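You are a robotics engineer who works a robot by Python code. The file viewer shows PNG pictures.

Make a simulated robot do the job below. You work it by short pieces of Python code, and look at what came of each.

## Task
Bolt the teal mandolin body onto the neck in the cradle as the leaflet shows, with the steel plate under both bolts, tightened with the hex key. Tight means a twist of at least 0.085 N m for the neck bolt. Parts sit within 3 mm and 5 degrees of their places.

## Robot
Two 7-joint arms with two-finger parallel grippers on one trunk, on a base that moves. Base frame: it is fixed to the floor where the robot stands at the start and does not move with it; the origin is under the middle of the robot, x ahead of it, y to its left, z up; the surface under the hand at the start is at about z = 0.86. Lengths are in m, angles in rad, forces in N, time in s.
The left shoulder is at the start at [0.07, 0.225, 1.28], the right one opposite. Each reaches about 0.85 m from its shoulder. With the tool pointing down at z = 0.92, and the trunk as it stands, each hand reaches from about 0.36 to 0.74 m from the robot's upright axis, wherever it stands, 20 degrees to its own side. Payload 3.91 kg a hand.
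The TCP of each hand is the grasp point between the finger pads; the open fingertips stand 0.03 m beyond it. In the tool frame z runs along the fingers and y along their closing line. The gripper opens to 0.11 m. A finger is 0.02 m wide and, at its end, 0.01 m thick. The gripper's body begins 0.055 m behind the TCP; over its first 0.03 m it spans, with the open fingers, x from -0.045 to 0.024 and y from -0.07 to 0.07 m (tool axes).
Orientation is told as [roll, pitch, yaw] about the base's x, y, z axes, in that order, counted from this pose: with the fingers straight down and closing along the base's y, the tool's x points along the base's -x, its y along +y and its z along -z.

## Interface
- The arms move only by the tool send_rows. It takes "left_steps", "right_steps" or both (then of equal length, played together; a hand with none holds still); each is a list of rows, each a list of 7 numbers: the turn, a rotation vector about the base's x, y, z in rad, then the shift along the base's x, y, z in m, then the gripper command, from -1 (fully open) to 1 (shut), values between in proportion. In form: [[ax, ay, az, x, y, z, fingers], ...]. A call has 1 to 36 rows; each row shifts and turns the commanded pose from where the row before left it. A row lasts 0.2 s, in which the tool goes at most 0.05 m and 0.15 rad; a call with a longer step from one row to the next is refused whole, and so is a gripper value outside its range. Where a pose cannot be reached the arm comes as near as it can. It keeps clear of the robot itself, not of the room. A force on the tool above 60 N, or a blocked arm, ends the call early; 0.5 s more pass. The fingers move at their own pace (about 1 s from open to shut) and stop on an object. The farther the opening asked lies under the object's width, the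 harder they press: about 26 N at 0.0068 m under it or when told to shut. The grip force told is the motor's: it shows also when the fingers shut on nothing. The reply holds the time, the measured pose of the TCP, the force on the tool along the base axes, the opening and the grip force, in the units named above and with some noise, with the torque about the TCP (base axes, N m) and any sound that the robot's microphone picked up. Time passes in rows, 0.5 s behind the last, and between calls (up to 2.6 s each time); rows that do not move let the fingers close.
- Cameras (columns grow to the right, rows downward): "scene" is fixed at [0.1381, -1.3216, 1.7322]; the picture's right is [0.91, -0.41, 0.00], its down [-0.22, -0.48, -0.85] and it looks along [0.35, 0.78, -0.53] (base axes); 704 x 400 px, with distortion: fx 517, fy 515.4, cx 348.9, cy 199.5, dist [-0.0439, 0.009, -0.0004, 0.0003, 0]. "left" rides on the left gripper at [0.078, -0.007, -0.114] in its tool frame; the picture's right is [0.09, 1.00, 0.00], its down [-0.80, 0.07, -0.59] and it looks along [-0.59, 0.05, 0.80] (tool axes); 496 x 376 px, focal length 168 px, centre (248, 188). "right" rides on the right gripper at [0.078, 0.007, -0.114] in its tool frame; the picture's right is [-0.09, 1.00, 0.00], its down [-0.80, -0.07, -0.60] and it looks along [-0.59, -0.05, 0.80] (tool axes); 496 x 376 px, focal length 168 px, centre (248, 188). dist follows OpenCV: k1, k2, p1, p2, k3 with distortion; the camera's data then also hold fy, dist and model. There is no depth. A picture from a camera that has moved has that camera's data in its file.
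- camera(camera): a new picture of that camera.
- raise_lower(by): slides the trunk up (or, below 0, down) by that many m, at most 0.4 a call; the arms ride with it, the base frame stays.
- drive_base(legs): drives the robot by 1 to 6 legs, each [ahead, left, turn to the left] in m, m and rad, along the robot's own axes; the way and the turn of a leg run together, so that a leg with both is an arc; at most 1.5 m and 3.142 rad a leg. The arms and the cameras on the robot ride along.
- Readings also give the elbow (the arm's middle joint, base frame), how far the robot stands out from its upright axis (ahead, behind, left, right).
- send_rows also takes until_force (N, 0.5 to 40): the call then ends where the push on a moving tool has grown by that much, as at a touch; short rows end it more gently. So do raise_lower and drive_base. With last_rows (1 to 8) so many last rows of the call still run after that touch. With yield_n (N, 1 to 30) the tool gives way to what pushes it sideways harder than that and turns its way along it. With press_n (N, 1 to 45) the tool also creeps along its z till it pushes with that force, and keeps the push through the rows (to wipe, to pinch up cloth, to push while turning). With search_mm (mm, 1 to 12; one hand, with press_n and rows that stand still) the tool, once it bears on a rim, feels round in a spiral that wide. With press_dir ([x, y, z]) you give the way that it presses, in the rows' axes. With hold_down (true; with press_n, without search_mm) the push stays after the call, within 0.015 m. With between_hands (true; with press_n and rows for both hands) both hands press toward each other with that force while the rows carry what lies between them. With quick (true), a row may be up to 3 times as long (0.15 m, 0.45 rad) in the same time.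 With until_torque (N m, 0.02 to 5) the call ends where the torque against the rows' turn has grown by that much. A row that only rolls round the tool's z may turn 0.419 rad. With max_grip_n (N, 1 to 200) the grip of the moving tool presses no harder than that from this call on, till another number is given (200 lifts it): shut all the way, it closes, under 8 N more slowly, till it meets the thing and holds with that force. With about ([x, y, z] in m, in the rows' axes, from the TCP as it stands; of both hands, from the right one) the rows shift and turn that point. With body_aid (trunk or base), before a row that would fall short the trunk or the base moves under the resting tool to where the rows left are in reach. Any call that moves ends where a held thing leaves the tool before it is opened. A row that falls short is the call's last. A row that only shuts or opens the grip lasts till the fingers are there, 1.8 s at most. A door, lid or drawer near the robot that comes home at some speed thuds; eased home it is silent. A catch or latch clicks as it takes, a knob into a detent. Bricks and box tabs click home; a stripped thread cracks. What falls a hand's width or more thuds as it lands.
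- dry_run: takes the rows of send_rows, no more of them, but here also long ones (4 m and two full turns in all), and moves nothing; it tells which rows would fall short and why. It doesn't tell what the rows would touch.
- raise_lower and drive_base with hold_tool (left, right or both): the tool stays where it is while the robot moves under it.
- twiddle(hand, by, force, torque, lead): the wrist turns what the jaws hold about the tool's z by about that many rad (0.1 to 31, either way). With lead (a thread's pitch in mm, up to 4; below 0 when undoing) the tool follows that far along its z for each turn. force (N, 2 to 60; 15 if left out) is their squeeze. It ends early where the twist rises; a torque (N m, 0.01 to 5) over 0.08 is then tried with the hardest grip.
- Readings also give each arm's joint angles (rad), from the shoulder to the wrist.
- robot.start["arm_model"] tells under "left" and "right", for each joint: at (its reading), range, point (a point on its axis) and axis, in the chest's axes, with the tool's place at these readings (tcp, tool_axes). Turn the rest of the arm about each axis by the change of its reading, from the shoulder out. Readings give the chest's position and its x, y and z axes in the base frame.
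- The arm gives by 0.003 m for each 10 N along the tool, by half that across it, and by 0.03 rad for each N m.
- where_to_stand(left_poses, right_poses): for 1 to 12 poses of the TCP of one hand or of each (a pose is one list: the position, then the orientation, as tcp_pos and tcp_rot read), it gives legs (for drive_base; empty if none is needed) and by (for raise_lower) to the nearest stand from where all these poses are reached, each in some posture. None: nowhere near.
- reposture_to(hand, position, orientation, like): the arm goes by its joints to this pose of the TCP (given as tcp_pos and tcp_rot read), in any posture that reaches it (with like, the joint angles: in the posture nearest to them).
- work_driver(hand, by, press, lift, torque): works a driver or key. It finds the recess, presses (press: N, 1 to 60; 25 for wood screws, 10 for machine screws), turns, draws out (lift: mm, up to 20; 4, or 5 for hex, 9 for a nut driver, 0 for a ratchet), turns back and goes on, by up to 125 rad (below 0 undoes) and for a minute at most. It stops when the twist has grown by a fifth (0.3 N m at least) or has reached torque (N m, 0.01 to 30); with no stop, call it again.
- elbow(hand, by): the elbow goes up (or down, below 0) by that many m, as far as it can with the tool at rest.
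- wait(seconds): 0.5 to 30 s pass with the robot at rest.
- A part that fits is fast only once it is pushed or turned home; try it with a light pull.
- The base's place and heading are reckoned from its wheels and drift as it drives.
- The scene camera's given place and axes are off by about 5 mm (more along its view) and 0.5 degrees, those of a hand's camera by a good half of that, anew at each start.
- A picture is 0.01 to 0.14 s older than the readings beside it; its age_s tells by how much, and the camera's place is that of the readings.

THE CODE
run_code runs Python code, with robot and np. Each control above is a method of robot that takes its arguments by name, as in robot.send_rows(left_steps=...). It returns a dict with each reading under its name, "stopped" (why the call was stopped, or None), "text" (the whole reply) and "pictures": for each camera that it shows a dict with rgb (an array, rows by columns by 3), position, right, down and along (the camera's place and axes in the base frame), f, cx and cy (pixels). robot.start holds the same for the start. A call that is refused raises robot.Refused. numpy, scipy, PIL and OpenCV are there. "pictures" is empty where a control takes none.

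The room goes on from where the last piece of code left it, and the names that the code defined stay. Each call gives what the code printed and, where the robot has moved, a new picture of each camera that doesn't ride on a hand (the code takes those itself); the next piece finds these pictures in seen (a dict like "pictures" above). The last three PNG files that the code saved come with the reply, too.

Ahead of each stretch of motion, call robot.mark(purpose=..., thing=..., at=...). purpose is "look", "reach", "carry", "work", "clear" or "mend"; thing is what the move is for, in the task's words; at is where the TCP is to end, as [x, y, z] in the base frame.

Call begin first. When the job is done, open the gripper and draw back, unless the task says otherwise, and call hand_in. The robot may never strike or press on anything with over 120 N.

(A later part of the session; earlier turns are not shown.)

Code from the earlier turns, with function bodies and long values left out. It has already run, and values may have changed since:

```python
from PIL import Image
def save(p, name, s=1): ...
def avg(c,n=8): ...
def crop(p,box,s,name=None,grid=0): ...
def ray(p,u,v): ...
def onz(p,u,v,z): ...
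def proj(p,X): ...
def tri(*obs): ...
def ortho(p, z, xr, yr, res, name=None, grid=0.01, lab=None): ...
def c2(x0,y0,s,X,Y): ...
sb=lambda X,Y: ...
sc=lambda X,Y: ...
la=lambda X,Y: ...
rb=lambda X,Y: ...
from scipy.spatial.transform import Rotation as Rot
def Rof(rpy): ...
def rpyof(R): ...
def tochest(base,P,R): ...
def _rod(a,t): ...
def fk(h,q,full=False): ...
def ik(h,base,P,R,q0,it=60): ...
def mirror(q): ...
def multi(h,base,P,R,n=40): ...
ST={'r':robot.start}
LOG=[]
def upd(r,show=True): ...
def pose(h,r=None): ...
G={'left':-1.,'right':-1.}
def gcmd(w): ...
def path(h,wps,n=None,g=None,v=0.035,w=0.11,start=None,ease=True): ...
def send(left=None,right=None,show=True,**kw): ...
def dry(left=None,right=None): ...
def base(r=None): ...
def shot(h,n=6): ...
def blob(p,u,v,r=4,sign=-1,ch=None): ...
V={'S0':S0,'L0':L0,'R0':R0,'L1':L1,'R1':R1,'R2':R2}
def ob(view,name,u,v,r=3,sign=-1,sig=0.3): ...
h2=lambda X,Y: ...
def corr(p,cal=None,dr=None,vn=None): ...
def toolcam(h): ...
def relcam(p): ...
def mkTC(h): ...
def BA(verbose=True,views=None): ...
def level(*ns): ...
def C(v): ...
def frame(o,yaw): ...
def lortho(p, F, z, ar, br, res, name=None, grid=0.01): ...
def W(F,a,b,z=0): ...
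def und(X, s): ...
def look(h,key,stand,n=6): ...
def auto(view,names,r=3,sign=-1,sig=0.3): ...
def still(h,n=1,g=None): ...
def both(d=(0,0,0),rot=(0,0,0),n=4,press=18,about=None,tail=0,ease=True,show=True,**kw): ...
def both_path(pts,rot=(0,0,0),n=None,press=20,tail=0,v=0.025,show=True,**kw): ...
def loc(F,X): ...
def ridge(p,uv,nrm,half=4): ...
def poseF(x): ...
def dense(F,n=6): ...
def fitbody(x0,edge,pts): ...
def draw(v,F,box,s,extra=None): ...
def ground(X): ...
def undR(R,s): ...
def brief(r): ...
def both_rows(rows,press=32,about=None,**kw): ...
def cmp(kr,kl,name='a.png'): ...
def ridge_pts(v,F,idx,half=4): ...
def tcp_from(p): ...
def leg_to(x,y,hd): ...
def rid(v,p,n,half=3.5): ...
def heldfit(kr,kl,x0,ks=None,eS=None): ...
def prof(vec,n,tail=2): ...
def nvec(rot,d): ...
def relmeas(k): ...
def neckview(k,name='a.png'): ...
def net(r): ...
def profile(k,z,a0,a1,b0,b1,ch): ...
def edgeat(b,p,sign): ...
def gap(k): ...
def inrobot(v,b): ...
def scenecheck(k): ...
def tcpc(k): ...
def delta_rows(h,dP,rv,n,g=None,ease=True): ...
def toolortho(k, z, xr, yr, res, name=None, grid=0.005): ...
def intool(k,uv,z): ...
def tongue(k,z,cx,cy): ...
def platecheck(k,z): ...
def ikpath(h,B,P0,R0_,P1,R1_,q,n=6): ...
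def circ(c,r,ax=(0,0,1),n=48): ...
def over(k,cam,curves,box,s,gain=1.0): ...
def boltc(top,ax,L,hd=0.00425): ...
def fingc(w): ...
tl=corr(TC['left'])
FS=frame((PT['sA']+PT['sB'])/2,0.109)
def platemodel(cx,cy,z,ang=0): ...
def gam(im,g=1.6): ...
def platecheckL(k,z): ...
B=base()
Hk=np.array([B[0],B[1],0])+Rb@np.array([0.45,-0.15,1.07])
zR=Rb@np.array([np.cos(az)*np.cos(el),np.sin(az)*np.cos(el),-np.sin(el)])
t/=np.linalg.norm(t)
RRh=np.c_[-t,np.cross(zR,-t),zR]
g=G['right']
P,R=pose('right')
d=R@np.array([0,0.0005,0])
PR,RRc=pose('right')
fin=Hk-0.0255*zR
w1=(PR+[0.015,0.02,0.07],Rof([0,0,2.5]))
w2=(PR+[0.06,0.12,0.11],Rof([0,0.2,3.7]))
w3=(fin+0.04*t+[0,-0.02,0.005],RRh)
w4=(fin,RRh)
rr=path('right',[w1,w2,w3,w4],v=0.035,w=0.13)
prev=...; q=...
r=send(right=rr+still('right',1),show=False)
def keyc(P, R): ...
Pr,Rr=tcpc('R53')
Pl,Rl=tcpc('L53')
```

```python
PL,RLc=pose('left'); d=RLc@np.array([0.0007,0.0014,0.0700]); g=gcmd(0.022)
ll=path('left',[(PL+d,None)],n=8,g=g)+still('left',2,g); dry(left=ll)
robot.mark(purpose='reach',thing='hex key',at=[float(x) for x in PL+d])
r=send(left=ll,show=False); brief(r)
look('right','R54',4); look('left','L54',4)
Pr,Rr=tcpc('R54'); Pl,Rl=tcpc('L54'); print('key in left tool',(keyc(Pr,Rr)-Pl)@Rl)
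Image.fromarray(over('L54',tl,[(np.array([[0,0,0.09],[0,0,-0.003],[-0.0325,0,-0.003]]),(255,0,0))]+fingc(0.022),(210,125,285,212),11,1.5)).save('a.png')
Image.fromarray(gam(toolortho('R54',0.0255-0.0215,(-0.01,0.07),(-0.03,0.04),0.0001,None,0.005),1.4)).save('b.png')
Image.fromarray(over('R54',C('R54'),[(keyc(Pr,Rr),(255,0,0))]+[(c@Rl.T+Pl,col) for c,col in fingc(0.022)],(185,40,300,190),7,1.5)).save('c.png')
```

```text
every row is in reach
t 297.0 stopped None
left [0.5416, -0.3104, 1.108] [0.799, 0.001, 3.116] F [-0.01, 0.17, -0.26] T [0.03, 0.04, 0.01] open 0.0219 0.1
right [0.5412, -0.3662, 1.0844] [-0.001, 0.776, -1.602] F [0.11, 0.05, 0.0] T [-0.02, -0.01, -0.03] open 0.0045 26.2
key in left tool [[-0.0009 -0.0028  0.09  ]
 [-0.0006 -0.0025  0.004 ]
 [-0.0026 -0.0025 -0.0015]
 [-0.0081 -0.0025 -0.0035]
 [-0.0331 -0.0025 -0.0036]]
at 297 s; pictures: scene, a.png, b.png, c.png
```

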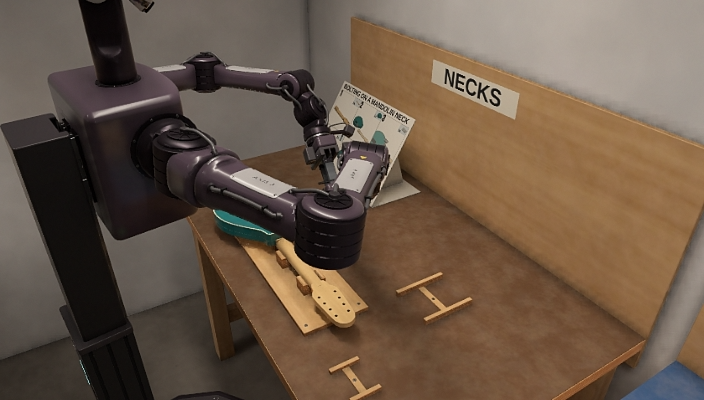

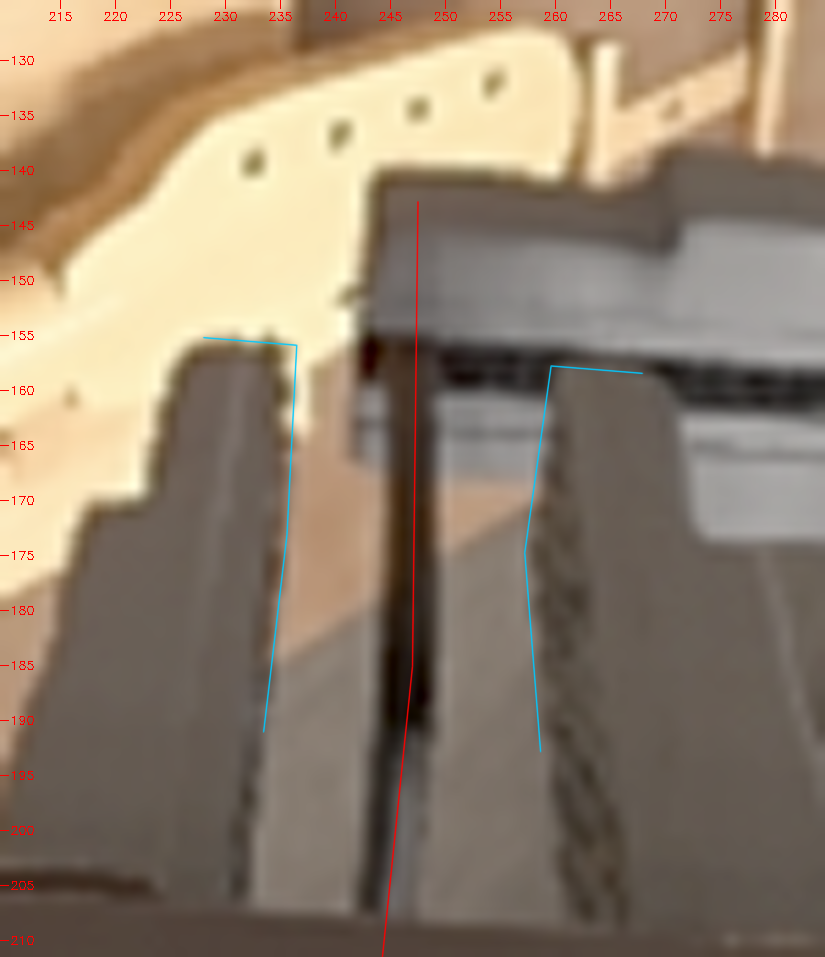

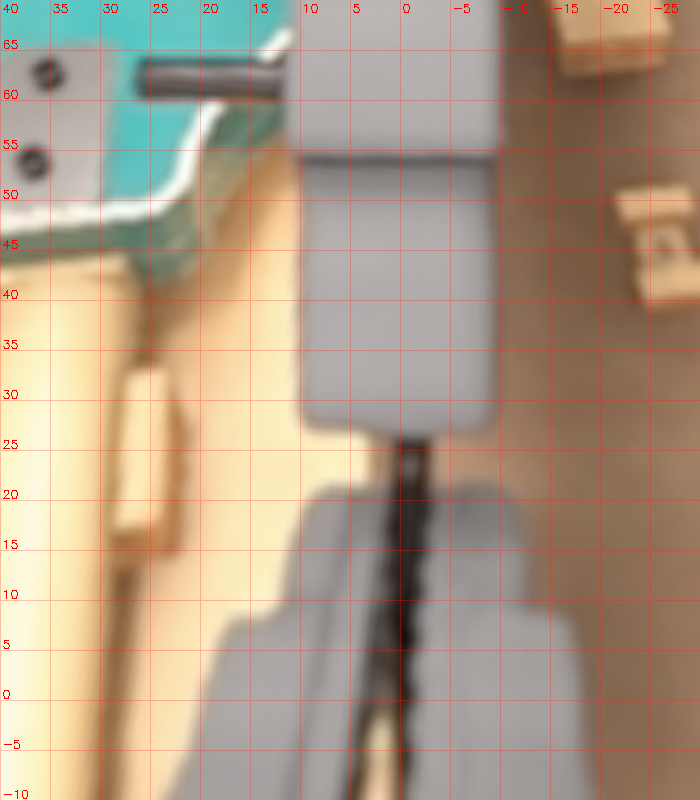

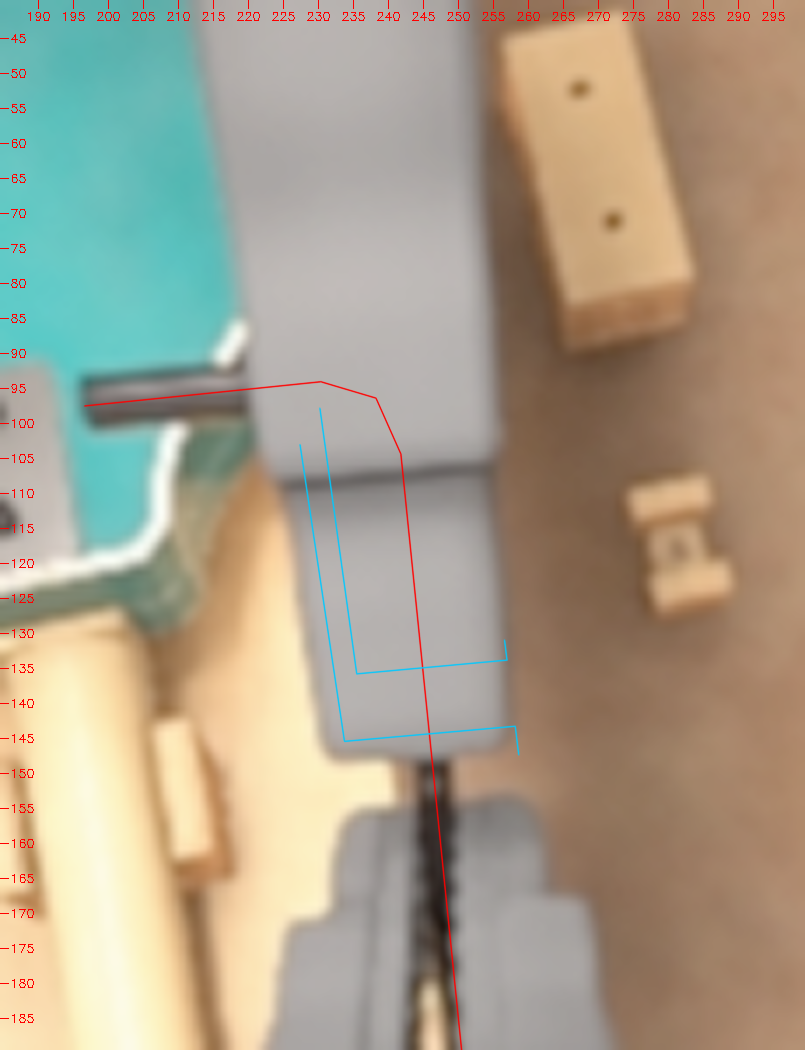

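```python
PL,RLc=pose('left'); d=RLc@np.array([0.0002,-0.0003,0])
r=send(left=[[0,0,0,*map(float,d),G['left']],[0,0,0,0,0,0,1.0]],show=False); brief(r)
HAND={'left':pose('left'),'right':pose('right')}
look('left','L55',4); look('right','R55',4)
Image.fromarray(over('L55',tl,[(np.array([[0,0,0.09],[0,0,-0.003],[-0.0325,0,-0.003]]),(255,0,0))],(210,125,285,212),11,1.5)).save('a.png')
Image.fromarray(gam(toolortho('R55',0.0255-0.0125,(-0.01,0.07),(-0.03,0.04),0.0001,None,0.005),1.4)).save('b.png')
```

```text
t 298.1 stopped None
left [0.5424, -0.3097, 1.1081] [0.799, -0.001, 3.116] F [-0.8, -0.3, 0.1] T [0.03, 0.02, 0.02] open 0.0045 26.0
right [0.5412, -0.3662, 1.0844] [-0.001, 0.776, -1.602] F [0.5, 0.3, -0.3] T [-0.03, -0.02, -0.02] open 0.0045 25.9
at 298 s; pictures: scene, a.png, b.png
```

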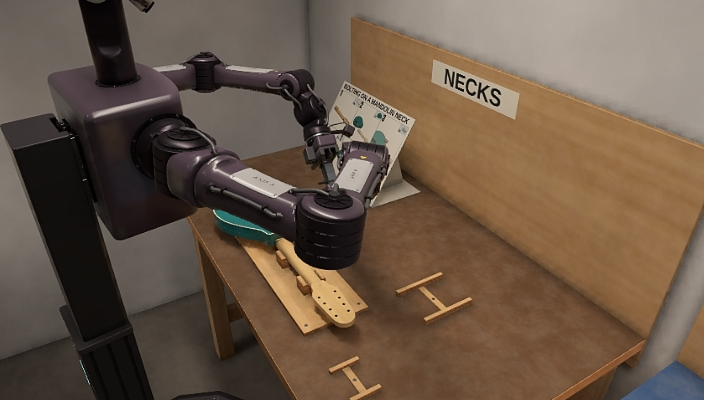

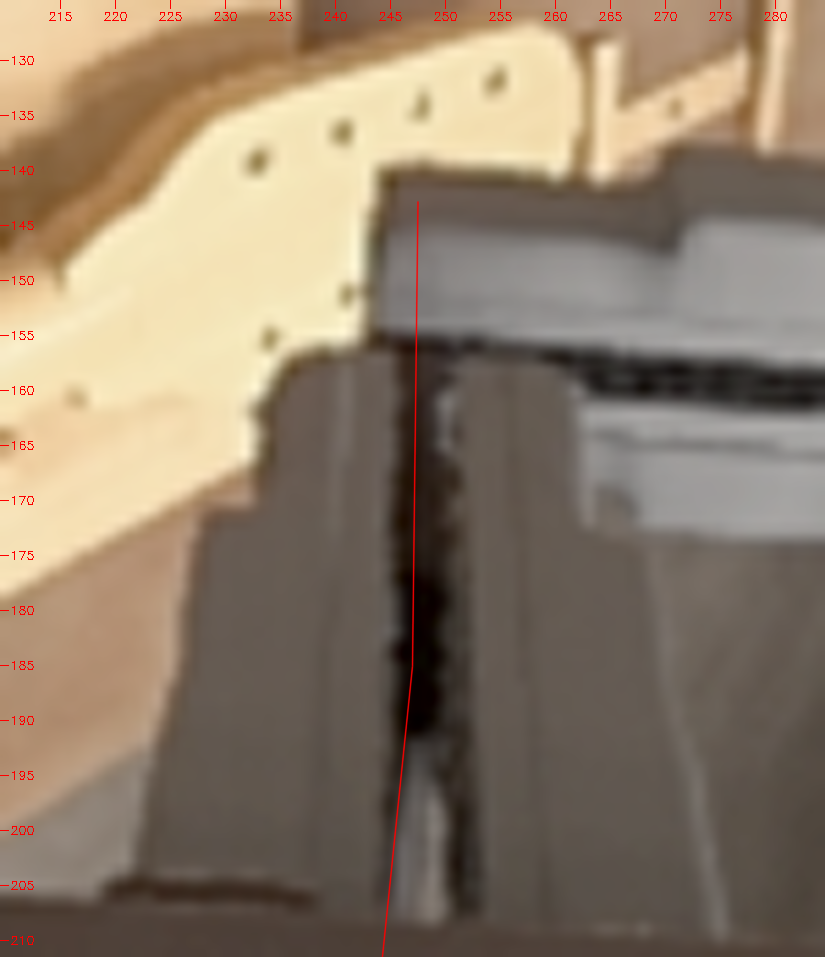

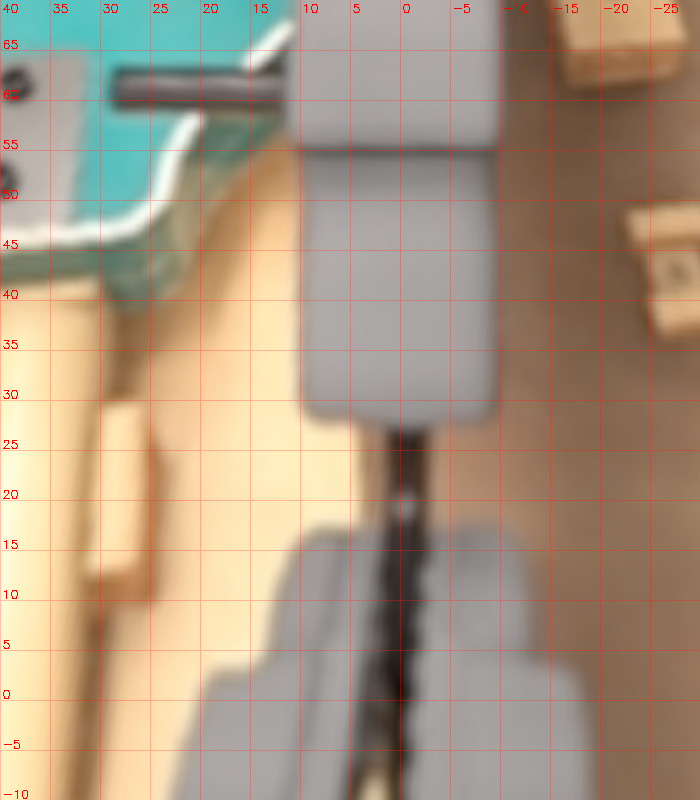

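```python
PL,RLc=pose('left'); PR,RRc=pose('right'); g=gcmd(0.024)
A_=np.array([0.4275,-0.1743,0.9475+0.091+0.010]); Rv=Rof([0,0,3.116])
r1=still('right',3,g)+path('right',[(PR-0.05*RRc[:,2],None)],n=6,g=g); l1=still('left',6)
l2=path('left',[(PL+[-0.04,0.055,0.0],Rof([0.45,0,3.116])),(A_+[0.012,-0.015,0.02],Rv),(A_,Rv)],v=0.025,w=0.1)+still('left',2)
ll=l1+l2; rr=r1+still('right',len(ll)-len(r1),g); print(len(ll)); dry(ll,rr)
robot.mark(purpose='carry',thing='hex key',at=[float(x) for x in A_])
r=send(ll,rr,show=False); brief(r); print(r['left_joint angles'])
look('left','L56',4); look('right','R56',4)
def keyL(P=np.zeros(3),R=np.eye(3)): return np.array([[0.0003,0.0003,0.091],[0.0003,0.0003,0.03]])@R.T+P
zh=pose('left')[0][2]-0.9475
Image.fromarray(over('L56',tl,[(circ([0.0003,0.0003,0.091],0.0022),(255,0,0)),(circ([0,0,zh],0.0045),(0,255,0))],(210,115,285,175),14,1.4)).save('a.png')
Pl,Rl=tcpc('L56'); u,v=proj(C('R56'),A_-[0,0,0.1])[0]; print(u,v)
Image.fromarray(over('R56',C('R56'),[(keyL(Pl,Rl),(255,0,0)),(circ(Pl+Rl@[0,0,zh],0.0045),(0,255,0))],(int(u)-40,int(v)-50,int(u)+30,int(v)+30),12,1.2)).save('b.png')
```

```text
20
every row is in reach
t 303.1 stopped None
left [0.4265, -0.1739, 1.0476] [0.001, 0.001, 3.115] F [0.06, 0.23, 0.29] T [0.03, 0.01, 0.03] open 0.0044 26.6
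right [0.5406, -0.4019, 1.1204] [-0.002, 0.776, -1.603] F [-0.19, -0.02, 0.0] T [0.0, 0.03, 0.01] open 0.0239 0.1
[1.922, 0.353, -1.984, 2.032, -1.169, 0.166, -0.201]
189.06725142404497 93.72474263179335
at 303 s; pictures: scene, a.png, b.png
```

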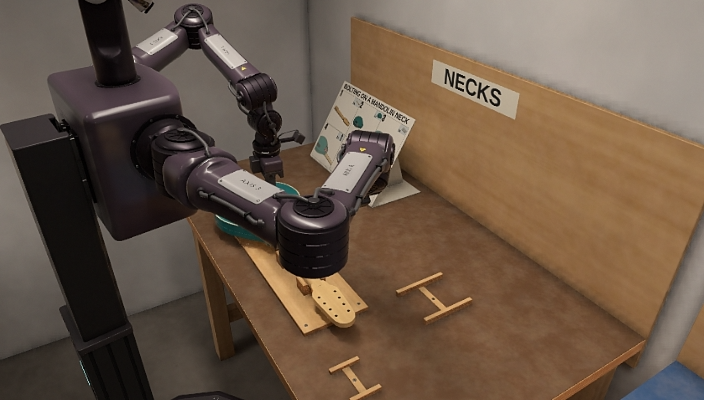

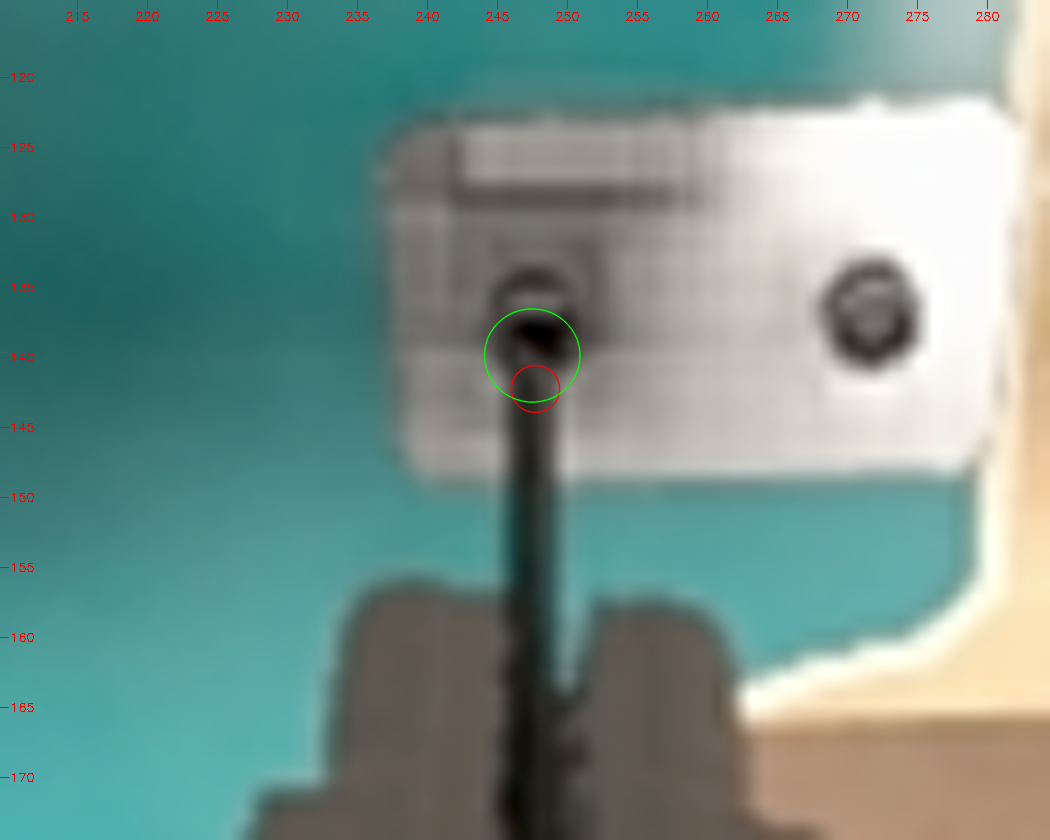

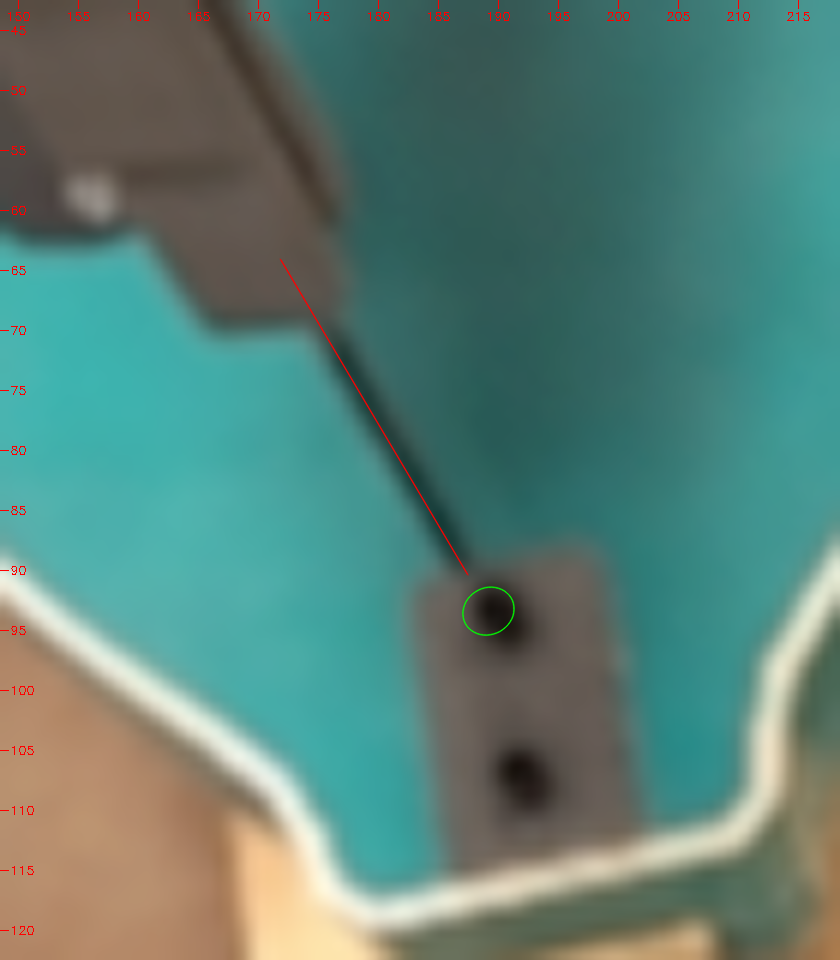

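```python
hA=intool('L56',(247.6,138.3),zh); hB2=intool('L56',(271.7,137.7),zh); print(hA,hB2,np.linalg.norm(hA-hB2))
P,R=pose('left'); HB=P+R@hB2; HA=P+R@hA
d=R@np.array([hA[0]-0.0003,hA[1]-0.0001,0]); d[2]=-0.0035
robot.mark(purpose='work',thing='neck bolt',at=[float(x) for x in P+d-[0,0,0.008]])
r=send(left=[[0,0,0,*map(float,d/2),1.0]]*2+still('left',1),show=False); brief(r)
look('left','L57',4); zh=pose('left')[0][2]-0.9475
Image.fromarray(over('L57',tl,[(circ([0.0003,0.0003,0.091],0.0022),(255,0,0)),(circ([0,0,zh],0.0045),(0,255,0))],(230,120,285,160),20,1.4)).save('a.png')
```

```text
[ 0.0021 -0.      0.1001] [0.0057 0.0313 0.1001] 0.031512894441911014
t 303.9 stopped None
left [0.4296, -0.1743, 1.0443] [0.001, 0.001, 3.115] F [0.5, 1.0, -0.3] T [0.02, 0.0, 0.01] open 0.0044 26.4
right [0.5407, -0.4017, 1.1204] [-0.002, 0.776, -1.603] F [-0.6, 0.3, 0.7] T [-0.01, -0.05, -0.02] open 0.0239 0.0
at 304 s; pictures: scene, a.png
```

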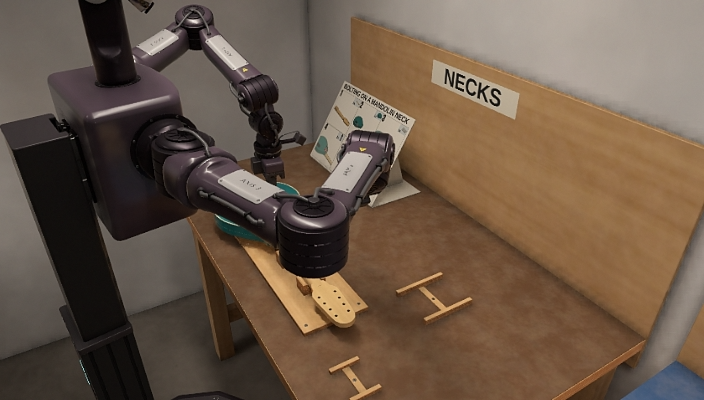

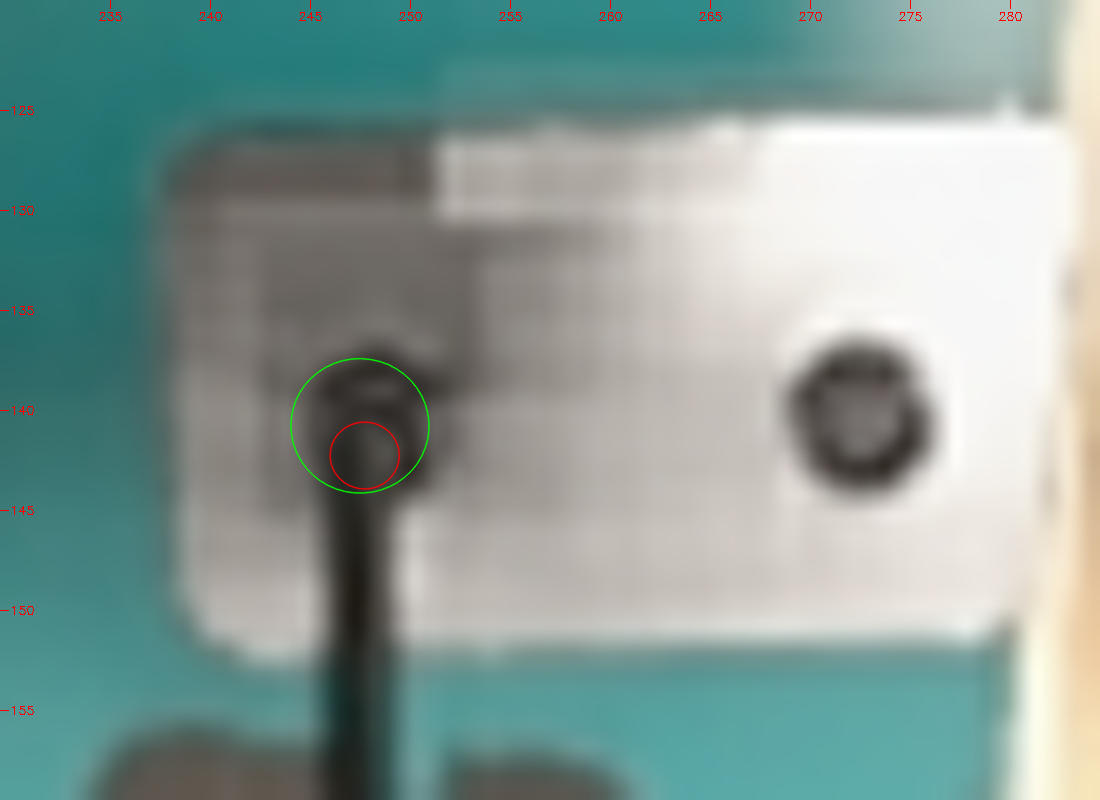

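```python
r=upd(robot.work_driver(hand='left',by=20,press=9,lift=5,torque=0.13),False); brief(r); print(r['left_joint angles'])
look('left','L58',4); look('right','R58',4); zh=pose('left')[0][2]-0.9475
Image.fromarray(over('L58',tl,[(circ([0.0003,0.0003,0.091],0.0022),(255,0,0))],(205,105,290,185),12,1.4)).save('a.png')
Image.fromarray(np.hstack([gam(crop(V[k],(165,55,220,125),10,None,5),1.3) for k in('R56','R58')])).save('b.png')
```

```text
t 359.4 stopped the twist has grown
left [0.4294, -0.1752, 1.0351] [-0.012, -0.013, -2.347] F [-0.8, -0.8, 1.6] T [-0.02, 0.1, 0.02] open 0.0045 26.2
right [0.5397, -0.4012, 1.1213] [-0.002, 0.776, -1.603] F [-0.4, 0.2, 0.2] T [0.01, -0.01, 0.01] open 0.0239 0.0
  ! turned: 3.805
  ! stopped: the twist has grown
[1.922, 0.321, -2.039, 2.0, -1.115, 0.175, 0.614]
at 359 s; pictures: scene, a.png, b.png
```

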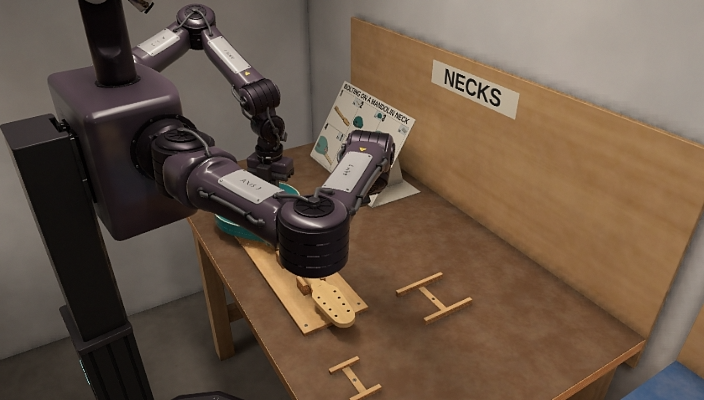

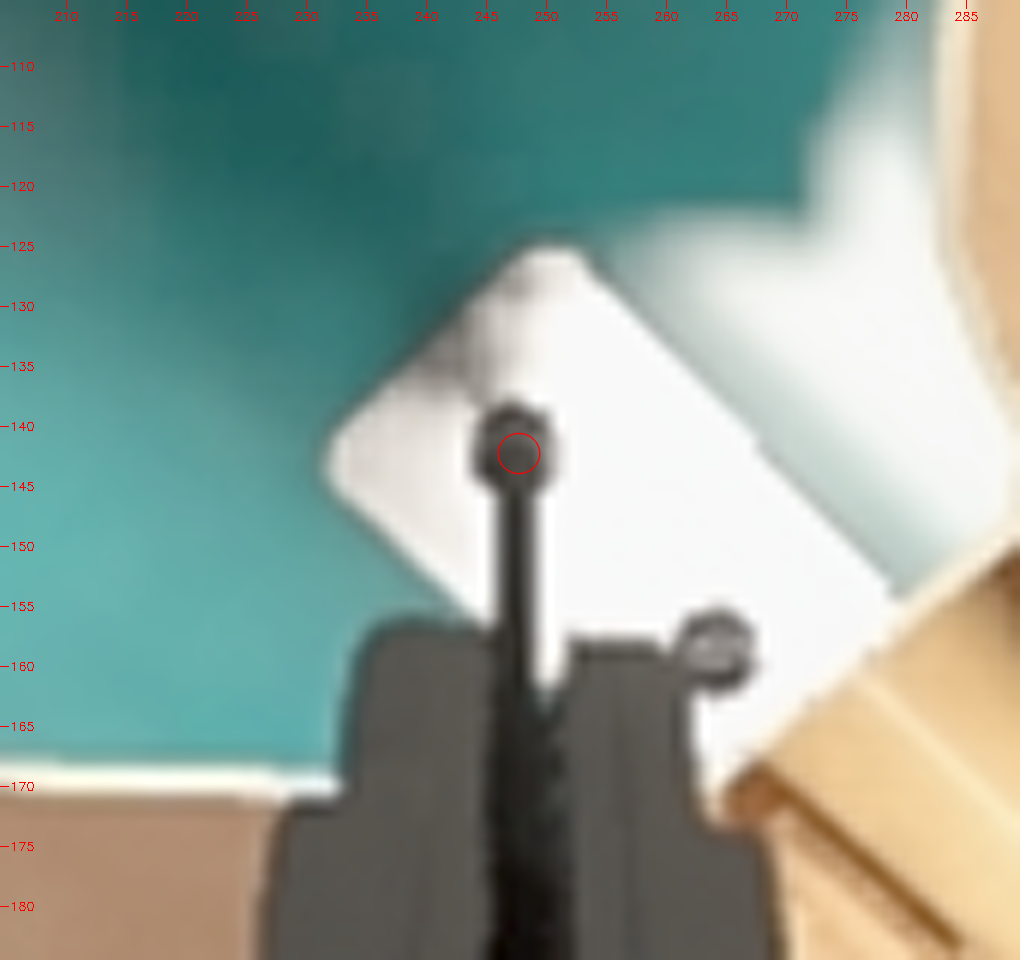

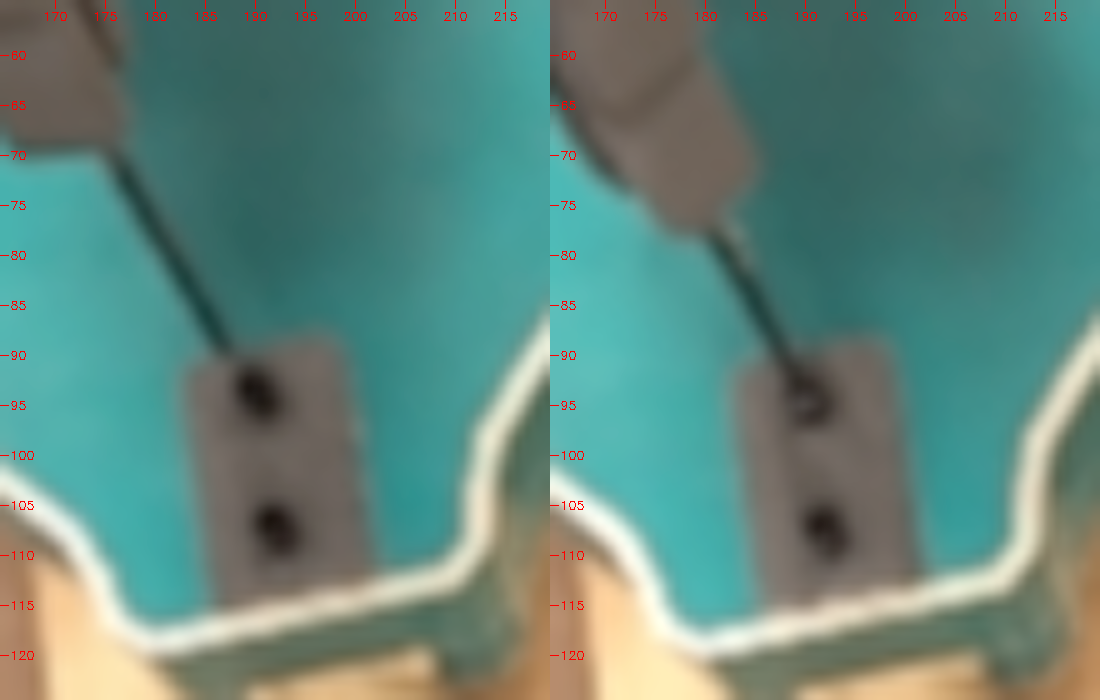

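```python
def twistcheck(maxrows=30,step=0.02,tq=0.11):
    P,R=pose('left'); z=R[:,2]; y0=rpyof(R)[2]
    r=send(left=[[*map(float,z*step),0,0,0,1.0]]*maxrows,until_torque=tq,show=False); brief(r)
    print('turned',round(float((y0-rpyof(pose('left')[1])[2]+np.pi)%(2*np.pi)-np.pi),3)); return r
r=twistcheck()
```

```text
t 361.1 stopped stopped in row 7 (left hand): the torque grew by the amount asked; the commanded pose is now the measured one
left [0.4293, -0.1748, 1.0351] [-0.009, -0.018, -2.443] F [-0.8, 0.1, -1.1] T [0.01, 0.1, 0.09] open 0.0045 26.2
right [0.5398, -0.4014, 1.1212] [-0.002, 0.776, -1.603] F [0.9, -0.4, 0.0] T [-0.01, -0.01, 0.03] open 0.0239 0.1
  ! stopped in row 7 (left hand): the torque grew by the amount asked; the commanded pose is now the measured one
turned 0.096
at 361 s; pictures: scene
```

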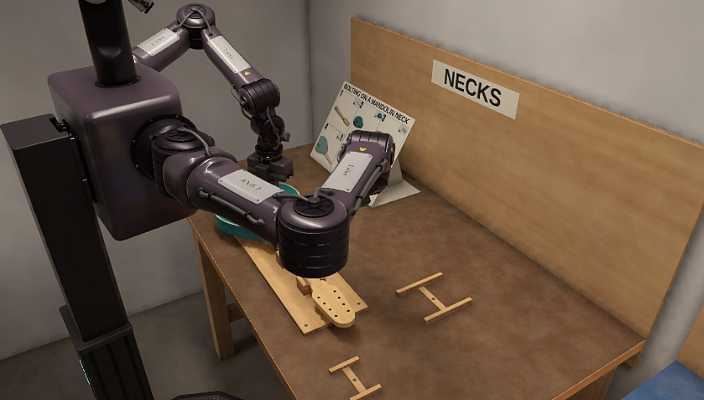

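```python
import inspect
print(HB, G)
print(pose('left'), pose('right'))
print([k for k in V.keys()][-12:])
```

```text
[ 0.4315 -0.2054  0.9475] {'left': 1.0, 'right': 0.5636363636363636}
(array([ 0.4293, -0.1748,  1.0351]), array([[ 0.7656,  0.643 , -0.0196],
       [ 0.643 , -0.7658, -0.0047],
       [-0.018 , -0.009 , -0.9998]])) (array([ 0.5398, -0.4014,  1.1212]), array([[ 0.023 ,  0.9995,  0.0206],
       [ 0.7134, -0.0308,  0.7001],
       [ 0.7004, -0.0014, -0.7137]]))
['R52', 'R53', 'L53', 'R54', 'L54', 'L55', 'R55', 'L56', 'R56', 'L57', 'L58', 'R58']
at 361 s; pictures: none, as the robot has not moved
```

```python
p=look('left','L60',4); q=look('right','R60',4)
print(ST['r']['text'])
save(crop(p,(0,0,496,376),2),'a.png')
save(crop(q,(150,60,240,140),9),'b.png')
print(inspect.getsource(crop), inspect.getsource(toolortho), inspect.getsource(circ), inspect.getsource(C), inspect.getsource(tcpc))
```

```text
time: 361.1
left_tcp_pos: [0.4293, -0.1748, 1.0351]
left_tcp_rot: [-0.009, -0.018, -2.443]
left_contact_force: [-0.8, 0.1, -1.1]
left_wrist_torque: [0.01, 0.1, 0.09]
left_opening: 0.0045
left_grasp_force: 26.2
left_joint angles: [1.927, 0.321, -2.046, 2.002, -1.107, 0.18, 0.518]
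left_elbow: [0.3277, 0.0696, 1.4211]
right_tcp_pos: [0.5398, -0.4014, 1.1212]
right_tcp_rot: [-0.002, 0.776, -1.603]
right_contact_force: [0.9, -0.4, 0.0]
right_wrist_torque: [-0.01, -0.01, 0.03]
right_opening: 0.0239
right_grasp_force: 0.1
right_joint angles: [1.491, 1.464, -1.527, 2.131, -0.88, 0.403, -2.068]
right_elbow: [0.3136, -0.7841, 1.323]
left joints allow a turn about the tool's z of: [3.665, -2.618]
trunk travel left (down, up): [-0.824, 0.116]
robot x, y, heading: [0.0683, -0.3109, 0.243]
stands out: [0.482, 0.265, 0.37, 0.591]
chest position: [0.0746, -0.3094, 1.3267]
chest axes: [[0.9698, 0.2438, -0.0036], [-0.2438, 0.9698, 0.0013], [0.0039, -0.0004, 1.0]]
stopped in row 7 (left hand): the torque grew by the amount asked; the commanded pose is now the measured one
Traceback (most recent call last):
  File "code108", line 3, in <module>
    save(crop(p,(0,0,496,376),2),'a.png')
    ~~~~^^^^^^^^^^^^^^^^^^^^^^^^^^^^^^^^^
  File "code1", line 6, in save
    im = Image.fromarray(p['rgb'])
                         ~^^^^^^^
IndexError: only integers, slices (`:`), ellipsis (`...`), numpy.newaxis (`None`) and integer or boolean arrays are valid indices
at 361 s; pictures: none, as the robot has not moved
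```

```python
save(V['L60'],'a.png',2)
crop(V['R60'],(150,60,240,140),9,'b.png',grid=10)
Pc,Rc=tcpc('L60'); print(Pc,rpyof(Rc))
cam=C('L60')
HA=np.array([0.4287,-0.1745,0.9475])
print(proj(cam,HB),proj(cam,HA))
u,v=proj(cam,(HA+HB)/2)[0].astype(int)
im=over('L60',cam,[(circ(HB,0.0045),(255,0,0)),(circ(HA,0.0045),(0,255,0)),(keyL(Pc,Rc),(255,255,0))],(u-35,v-30,u+35,v+30),12,1.3)
Image.fromarray(im).save('c.png')
```

```text
[ 0.4307 -0.1738  1.0336] [-0.0075 -0.0183 -2.4347]
[[265.2104 158.7783]] [[247.2924 144.1924]]
at 361 s; pictures: a.png, b.png, c.png
```

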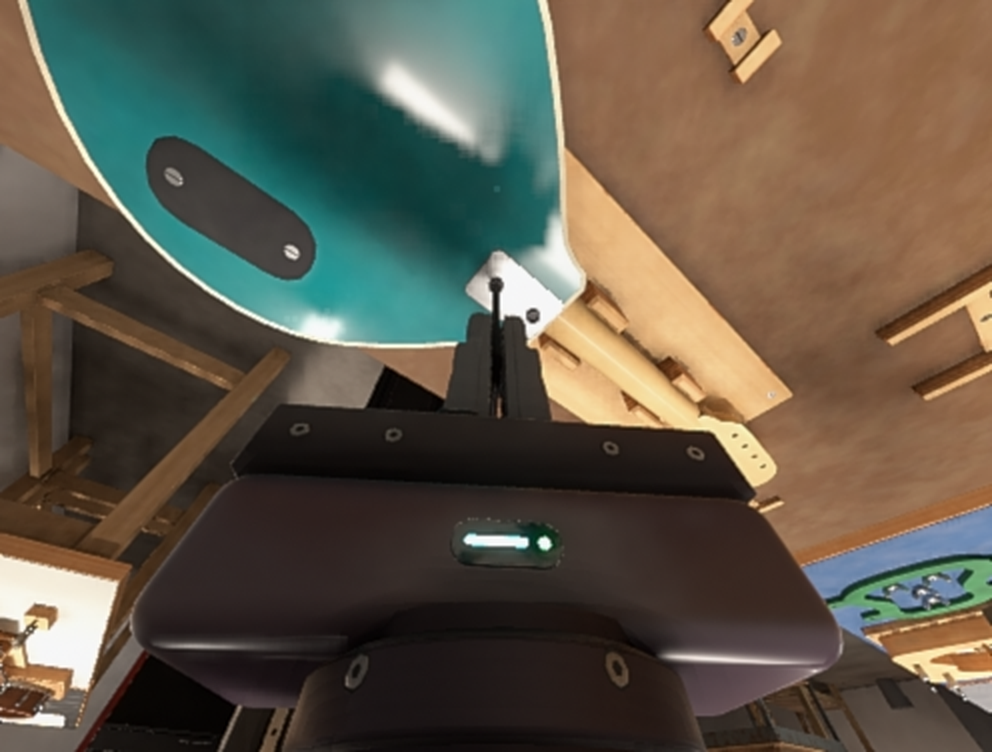

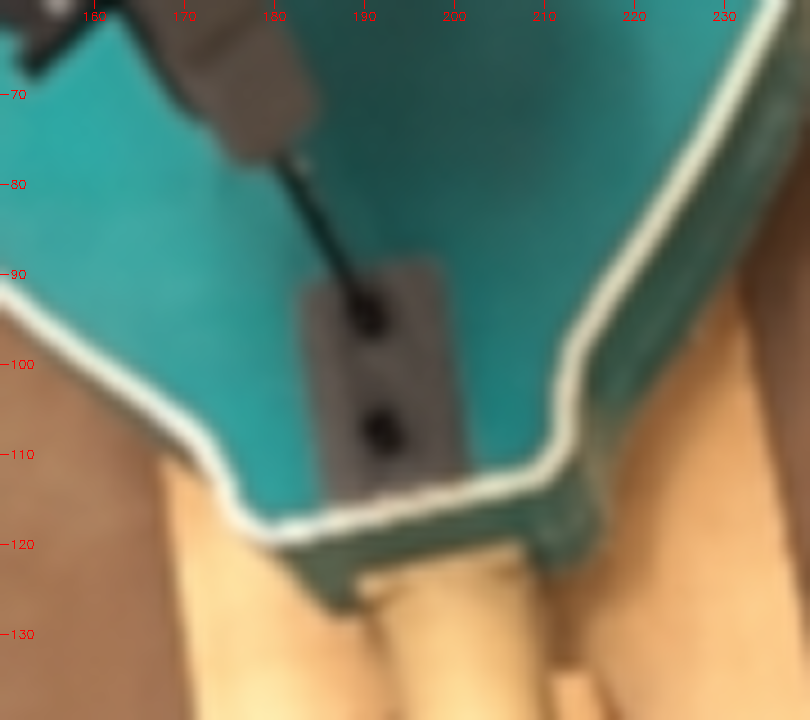

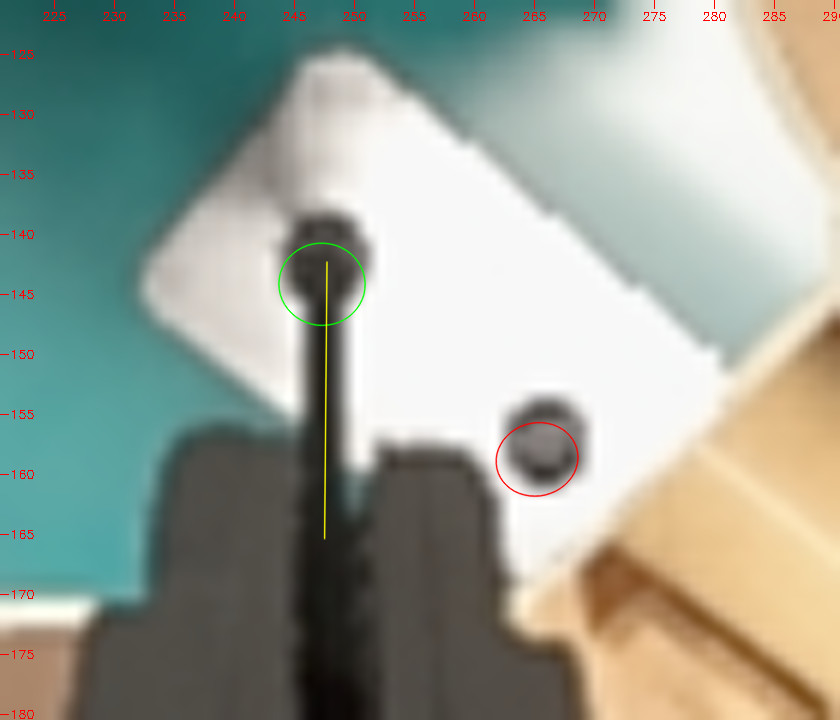

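```python
cam=C('L60')
for z in (0.942,0.9445,0.9475):
    a=onz(cam,247.6,141.6,z); b=onz(cam,266.0,157.3,z); print(z,a,b,b-a,np.linalg.norm(b-a))
P,R=pose('left'); print('tip',P+R@[0.0003,0.0003,0.091], Pc+Rc@[0.0003,0.0003,0.091])
print(FS)
for l in LOG[-6:]: print(l['time'],l['left_tcp_pos'],l['left_tcp_rot'],l['left_contact_force'],l['left_wrist_torque'],l['stopped'], l['left_joint angles'])
print(LOG[-2]['text'])
```

```text
0.942 [ 0.4297 -0.1739  0.942 ] [ 0.4321 -0.2069  0.942 ] [ 0.0024 -0.033   0.    ] 0.03312656521693556
0.9445 [ 0.4305 -0.1732  0.9445] [ 0.4328 -0.2058  0.9445] [ 0.0023 -0.0326  0.    ] 0.0327247619861691
0.9475 [ 0.4313 -0.1724  0.9475] [ 0.4336 -0.2045  0.9475] [ 0.0023 -0.0322  0.    ] 0.03224259810924938
tip [ 0.4279 -0.1753  0.9441] [ 0.4294 -0.1744  0.9426]
(array([ 0.4313, -0.1877,  0.9389]), array([[ 0.9941, -0.1088,  0.    ],
       [ 0.1088,  0.9941,  0.    ],
       [ 0.    ,  0.    ,  1.    ]]))
297.0 [0.5416, -0.3104, 1.108] [0.799, 0.001, 3.116] [-0.2, -0.2, -0.9] [0.03, 0.04, 0.01] None [1.438, 0.382, -1.484, 1.573, -0.955, 0.354, -0.578]
298.1 [0.5424, -0.3097, 1.1081] [0.799, -0.001, 3.116] [-0.8, -0.3, 0.1] [0.03, 0.02, 0.02] None [1.438, 0.382, -1.484, 1.571, -0.956, 0.356, -0.578]
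303.1 [0.4265, -0.1739, 1.0476] [0.001, 0.001, 3.115] [-1.3, 0.3, -0.8] [0.03, 0.01, 0.03] None [1.922, 0.353, -1.984, 2.032, -1.169, 0.166, -0.201]
303.9 [0.4296, -0.1743, 1.0443] [0.001, 0.001, 3.115] [0.5, 1.0, -0.3] [0.02, 0.0, 0.01] None [1.913, 0.347, -1.991, 2.018, -1.164, 0.161, -0.209]
359.4 [0.4294, -0.1752, 1.0351] [-0.012, -0.013, -2.347] [-0.8, -0.8, 1.6] [-0.02, 0.1, 0.02] the twist has grown [1.922, 0.321, -2.039, 2.0, -1.115, 0.175, 0.614]
361.1 [0.4293, -0.1748, 1.0351] [-0.009, -0.018, -2.443] [-0.8, 0.1, -1.1] [0.01, 0.1, 0.09] stopped in row 7 (left hand): the torque grew by the amount asked; the commanded pose is now the measured one [1.927, 0.321, -2.046, 2.002, -1.107, 0.18, 0.518]
time: 359.4
left_tcp_pos: [0.4294, -0.1752, 1.0351]
left_tcp_rot: [-0.012, -0.013, -2.347]
left_contact_force: [-0.8, -0.8, 1.6]
left_wrist_torque: [-0.02, 0.1, 0.02]
left_opening: 0.0045
left_grasp_force: 26.2
left_joint angles: [1.922, 0.321, -2.039, 2.0, -1.115, 0.175, 0.614]
left_elbow: [0.3294, 0.0703, 1.4188]
right_tcp_pos: [0.5397, -0.4012, 1.1213]
right_tcp_rot: [-0.002, 0.776, -1.603]
right_contact_force: [-0.4, 0.2, 0.2]
right_wrist_torque: [0.01, -0.01, 0.01]
right_opening: 0.0239
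right_grasp_force: 0.0
right_joint angles: [1.491, 1.463, -1.527, 2.131, -0.881, 0.403, -2.068]
right_elbow: [0.3136, -0.7841, 1.323]
trunk travel left (down, up): [-0.824, 0.116]
robot x, y, heading: [0.0683, -0.3109, 0.243]
stands out: [0.482, 0.265, 0.37, 0.59]
chest position: [0.0744, -0.3093, 1.3266]
chest axes: [[0.9698, 0.2438, -0.0035], [-0.2438, 0.9698, 0.0013], [0.0037, -0.0004, 1.0]]
turned: 3.805
stopped: the twist has grown
at 361 s; pictures: none, as the robot has not moved
```

```python
P,R=pose('left')
Bxy=np.array([0.4319,-0.2068])
RB=Rof([0,0,-2.39])
R1=Rot.from_rotvec(-R[:,2]*0.06).as_matrix()@R
P1=P-R[:,2]*0.012
PB=np.array([*Bxy,1.0450])
robot.mark(purpose='carry',thing='hex key to the second bolt',at=PB.tolist())
rows=path('left',[(P,R1)],n=2,g=1.0,ease=False)+path('left',[(P1,R1)],n=4,g=1.0,start=(P,R1),ease=False)+path('left',[(PB+[0,0,0.001],RB),(PB,RB)],n=6,g=1.0,start=(P1,R1))
r=send(left=rows,show=False); brief(r)
look('left','L61',4); look('right','R61',4)
Pc,Rc=tcpc('L61'); cam=C('L61'); print('cam pose',Pc,rpyof(Rc))
u,v=proj(cam,Pc+Rc@[0,0,0.095])[0].astype(int)
im=over('L61',cam,[(circ(Pc+Rc@[0.0003,0.0003,0.0965],0.0043),(255,0,0)),(keyL(Pc,Rc),(255,255,0))],(u-35,v-30,u+35,v+30),12,1.3)
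Image.fromarray(im).save('c.png')
crop(V['R61'],(160,70,230,130),12,'b.png',grid=10)
```

```text
t 363.9 stopped None
left [0.4316, -0.2073, 1.0446] [0.006, -0.001, -2.397] F [0.6, 0.3, -0.1] T [-0.03, -0.04, 0.02] open 0.0044 26.2
right [0.5397, -0.4014, 1.1212] [-0.002, 0.776, -1.603] F [0.4, -0.2, 0.5] T [0.01, -0.02, 0.03] open 0.0239 0.0
cam pose [ 0.4336 -0.2063  1.0442] [ 0.0058 -0.0037 -2.3874]
at 364 s; pictures: scene, c.png, b.png
```

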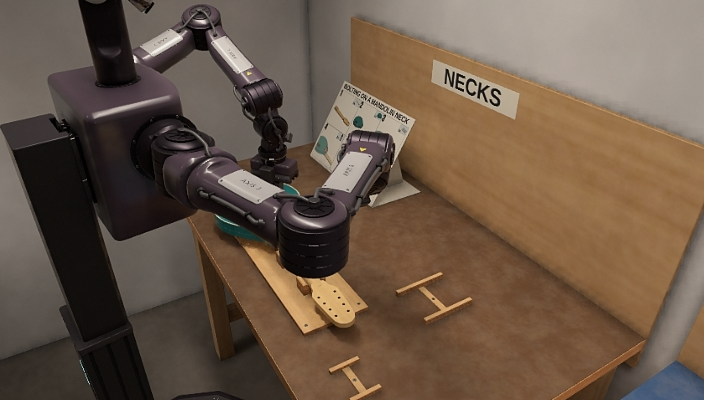

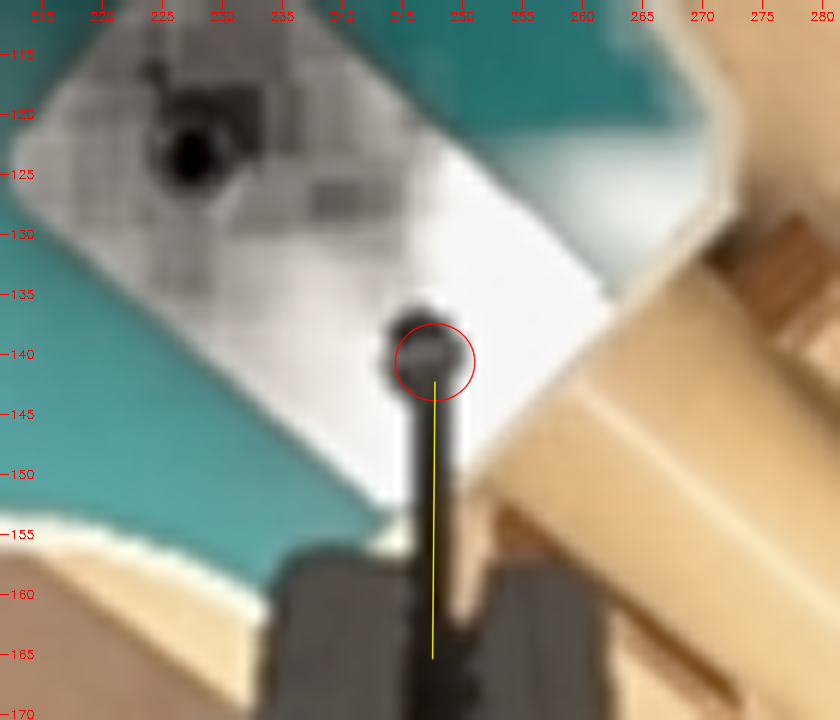

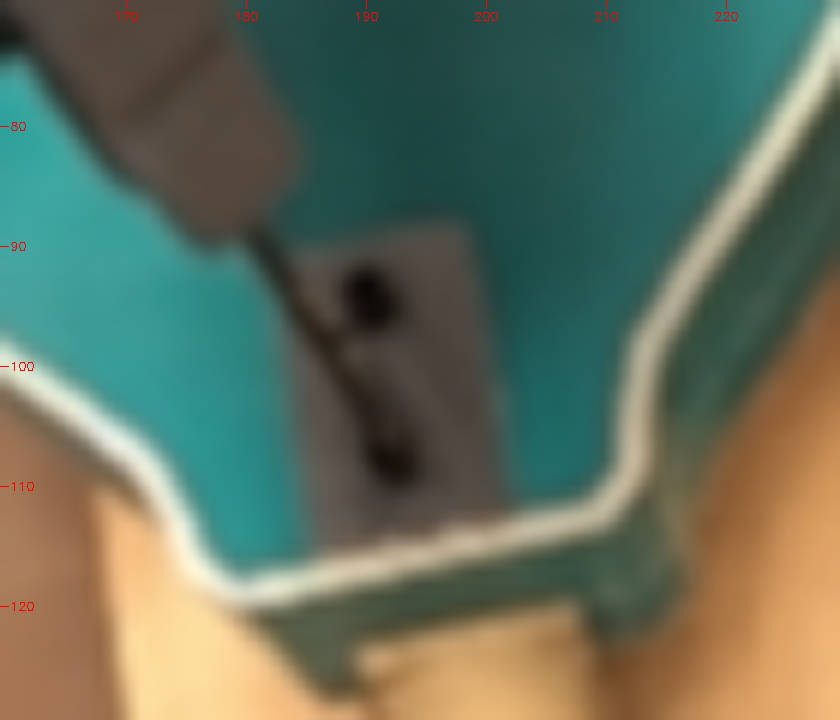

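```python
for k in ('L61',):
    for z in (0.0965,0.0985,0.1):
        print(z,intool(k,(246.7,140.0),z)*1000)
print(blob(V['L61'],246.7,140,4))
crop(V['L61'],(236,130,260,154),36,'c.png',grid=2)
camR=C('R61'); print(proj(camR,Pc+Rc@[0.0003,0.0003,0.091]),proj(camR,[0.4328,-0.2058,0.9445]),proj(camR,[0.4305,-0.1732,0.9445]), blob(V['R60'],192,107.5,3),blob(V['R61'],190.3,94.3,3))
```

```text
0.0965 [ 1.098 -1.098 96.5  ]
0.0985 [ 0.3599 -1.0524 98.5   ]
0.1 [ -0.1936  -1.0181 100.    ]
(246.72444027349516, 140.44275818921216)
[[190.9368 105.9694]] [[191.9811 108.1988]] [[190.3294  93.9003]] (192.05747348119576, 107.42796528447444) (190.42628289763223, 94.61922365988909)
at 364 s; pictures: c.png
```

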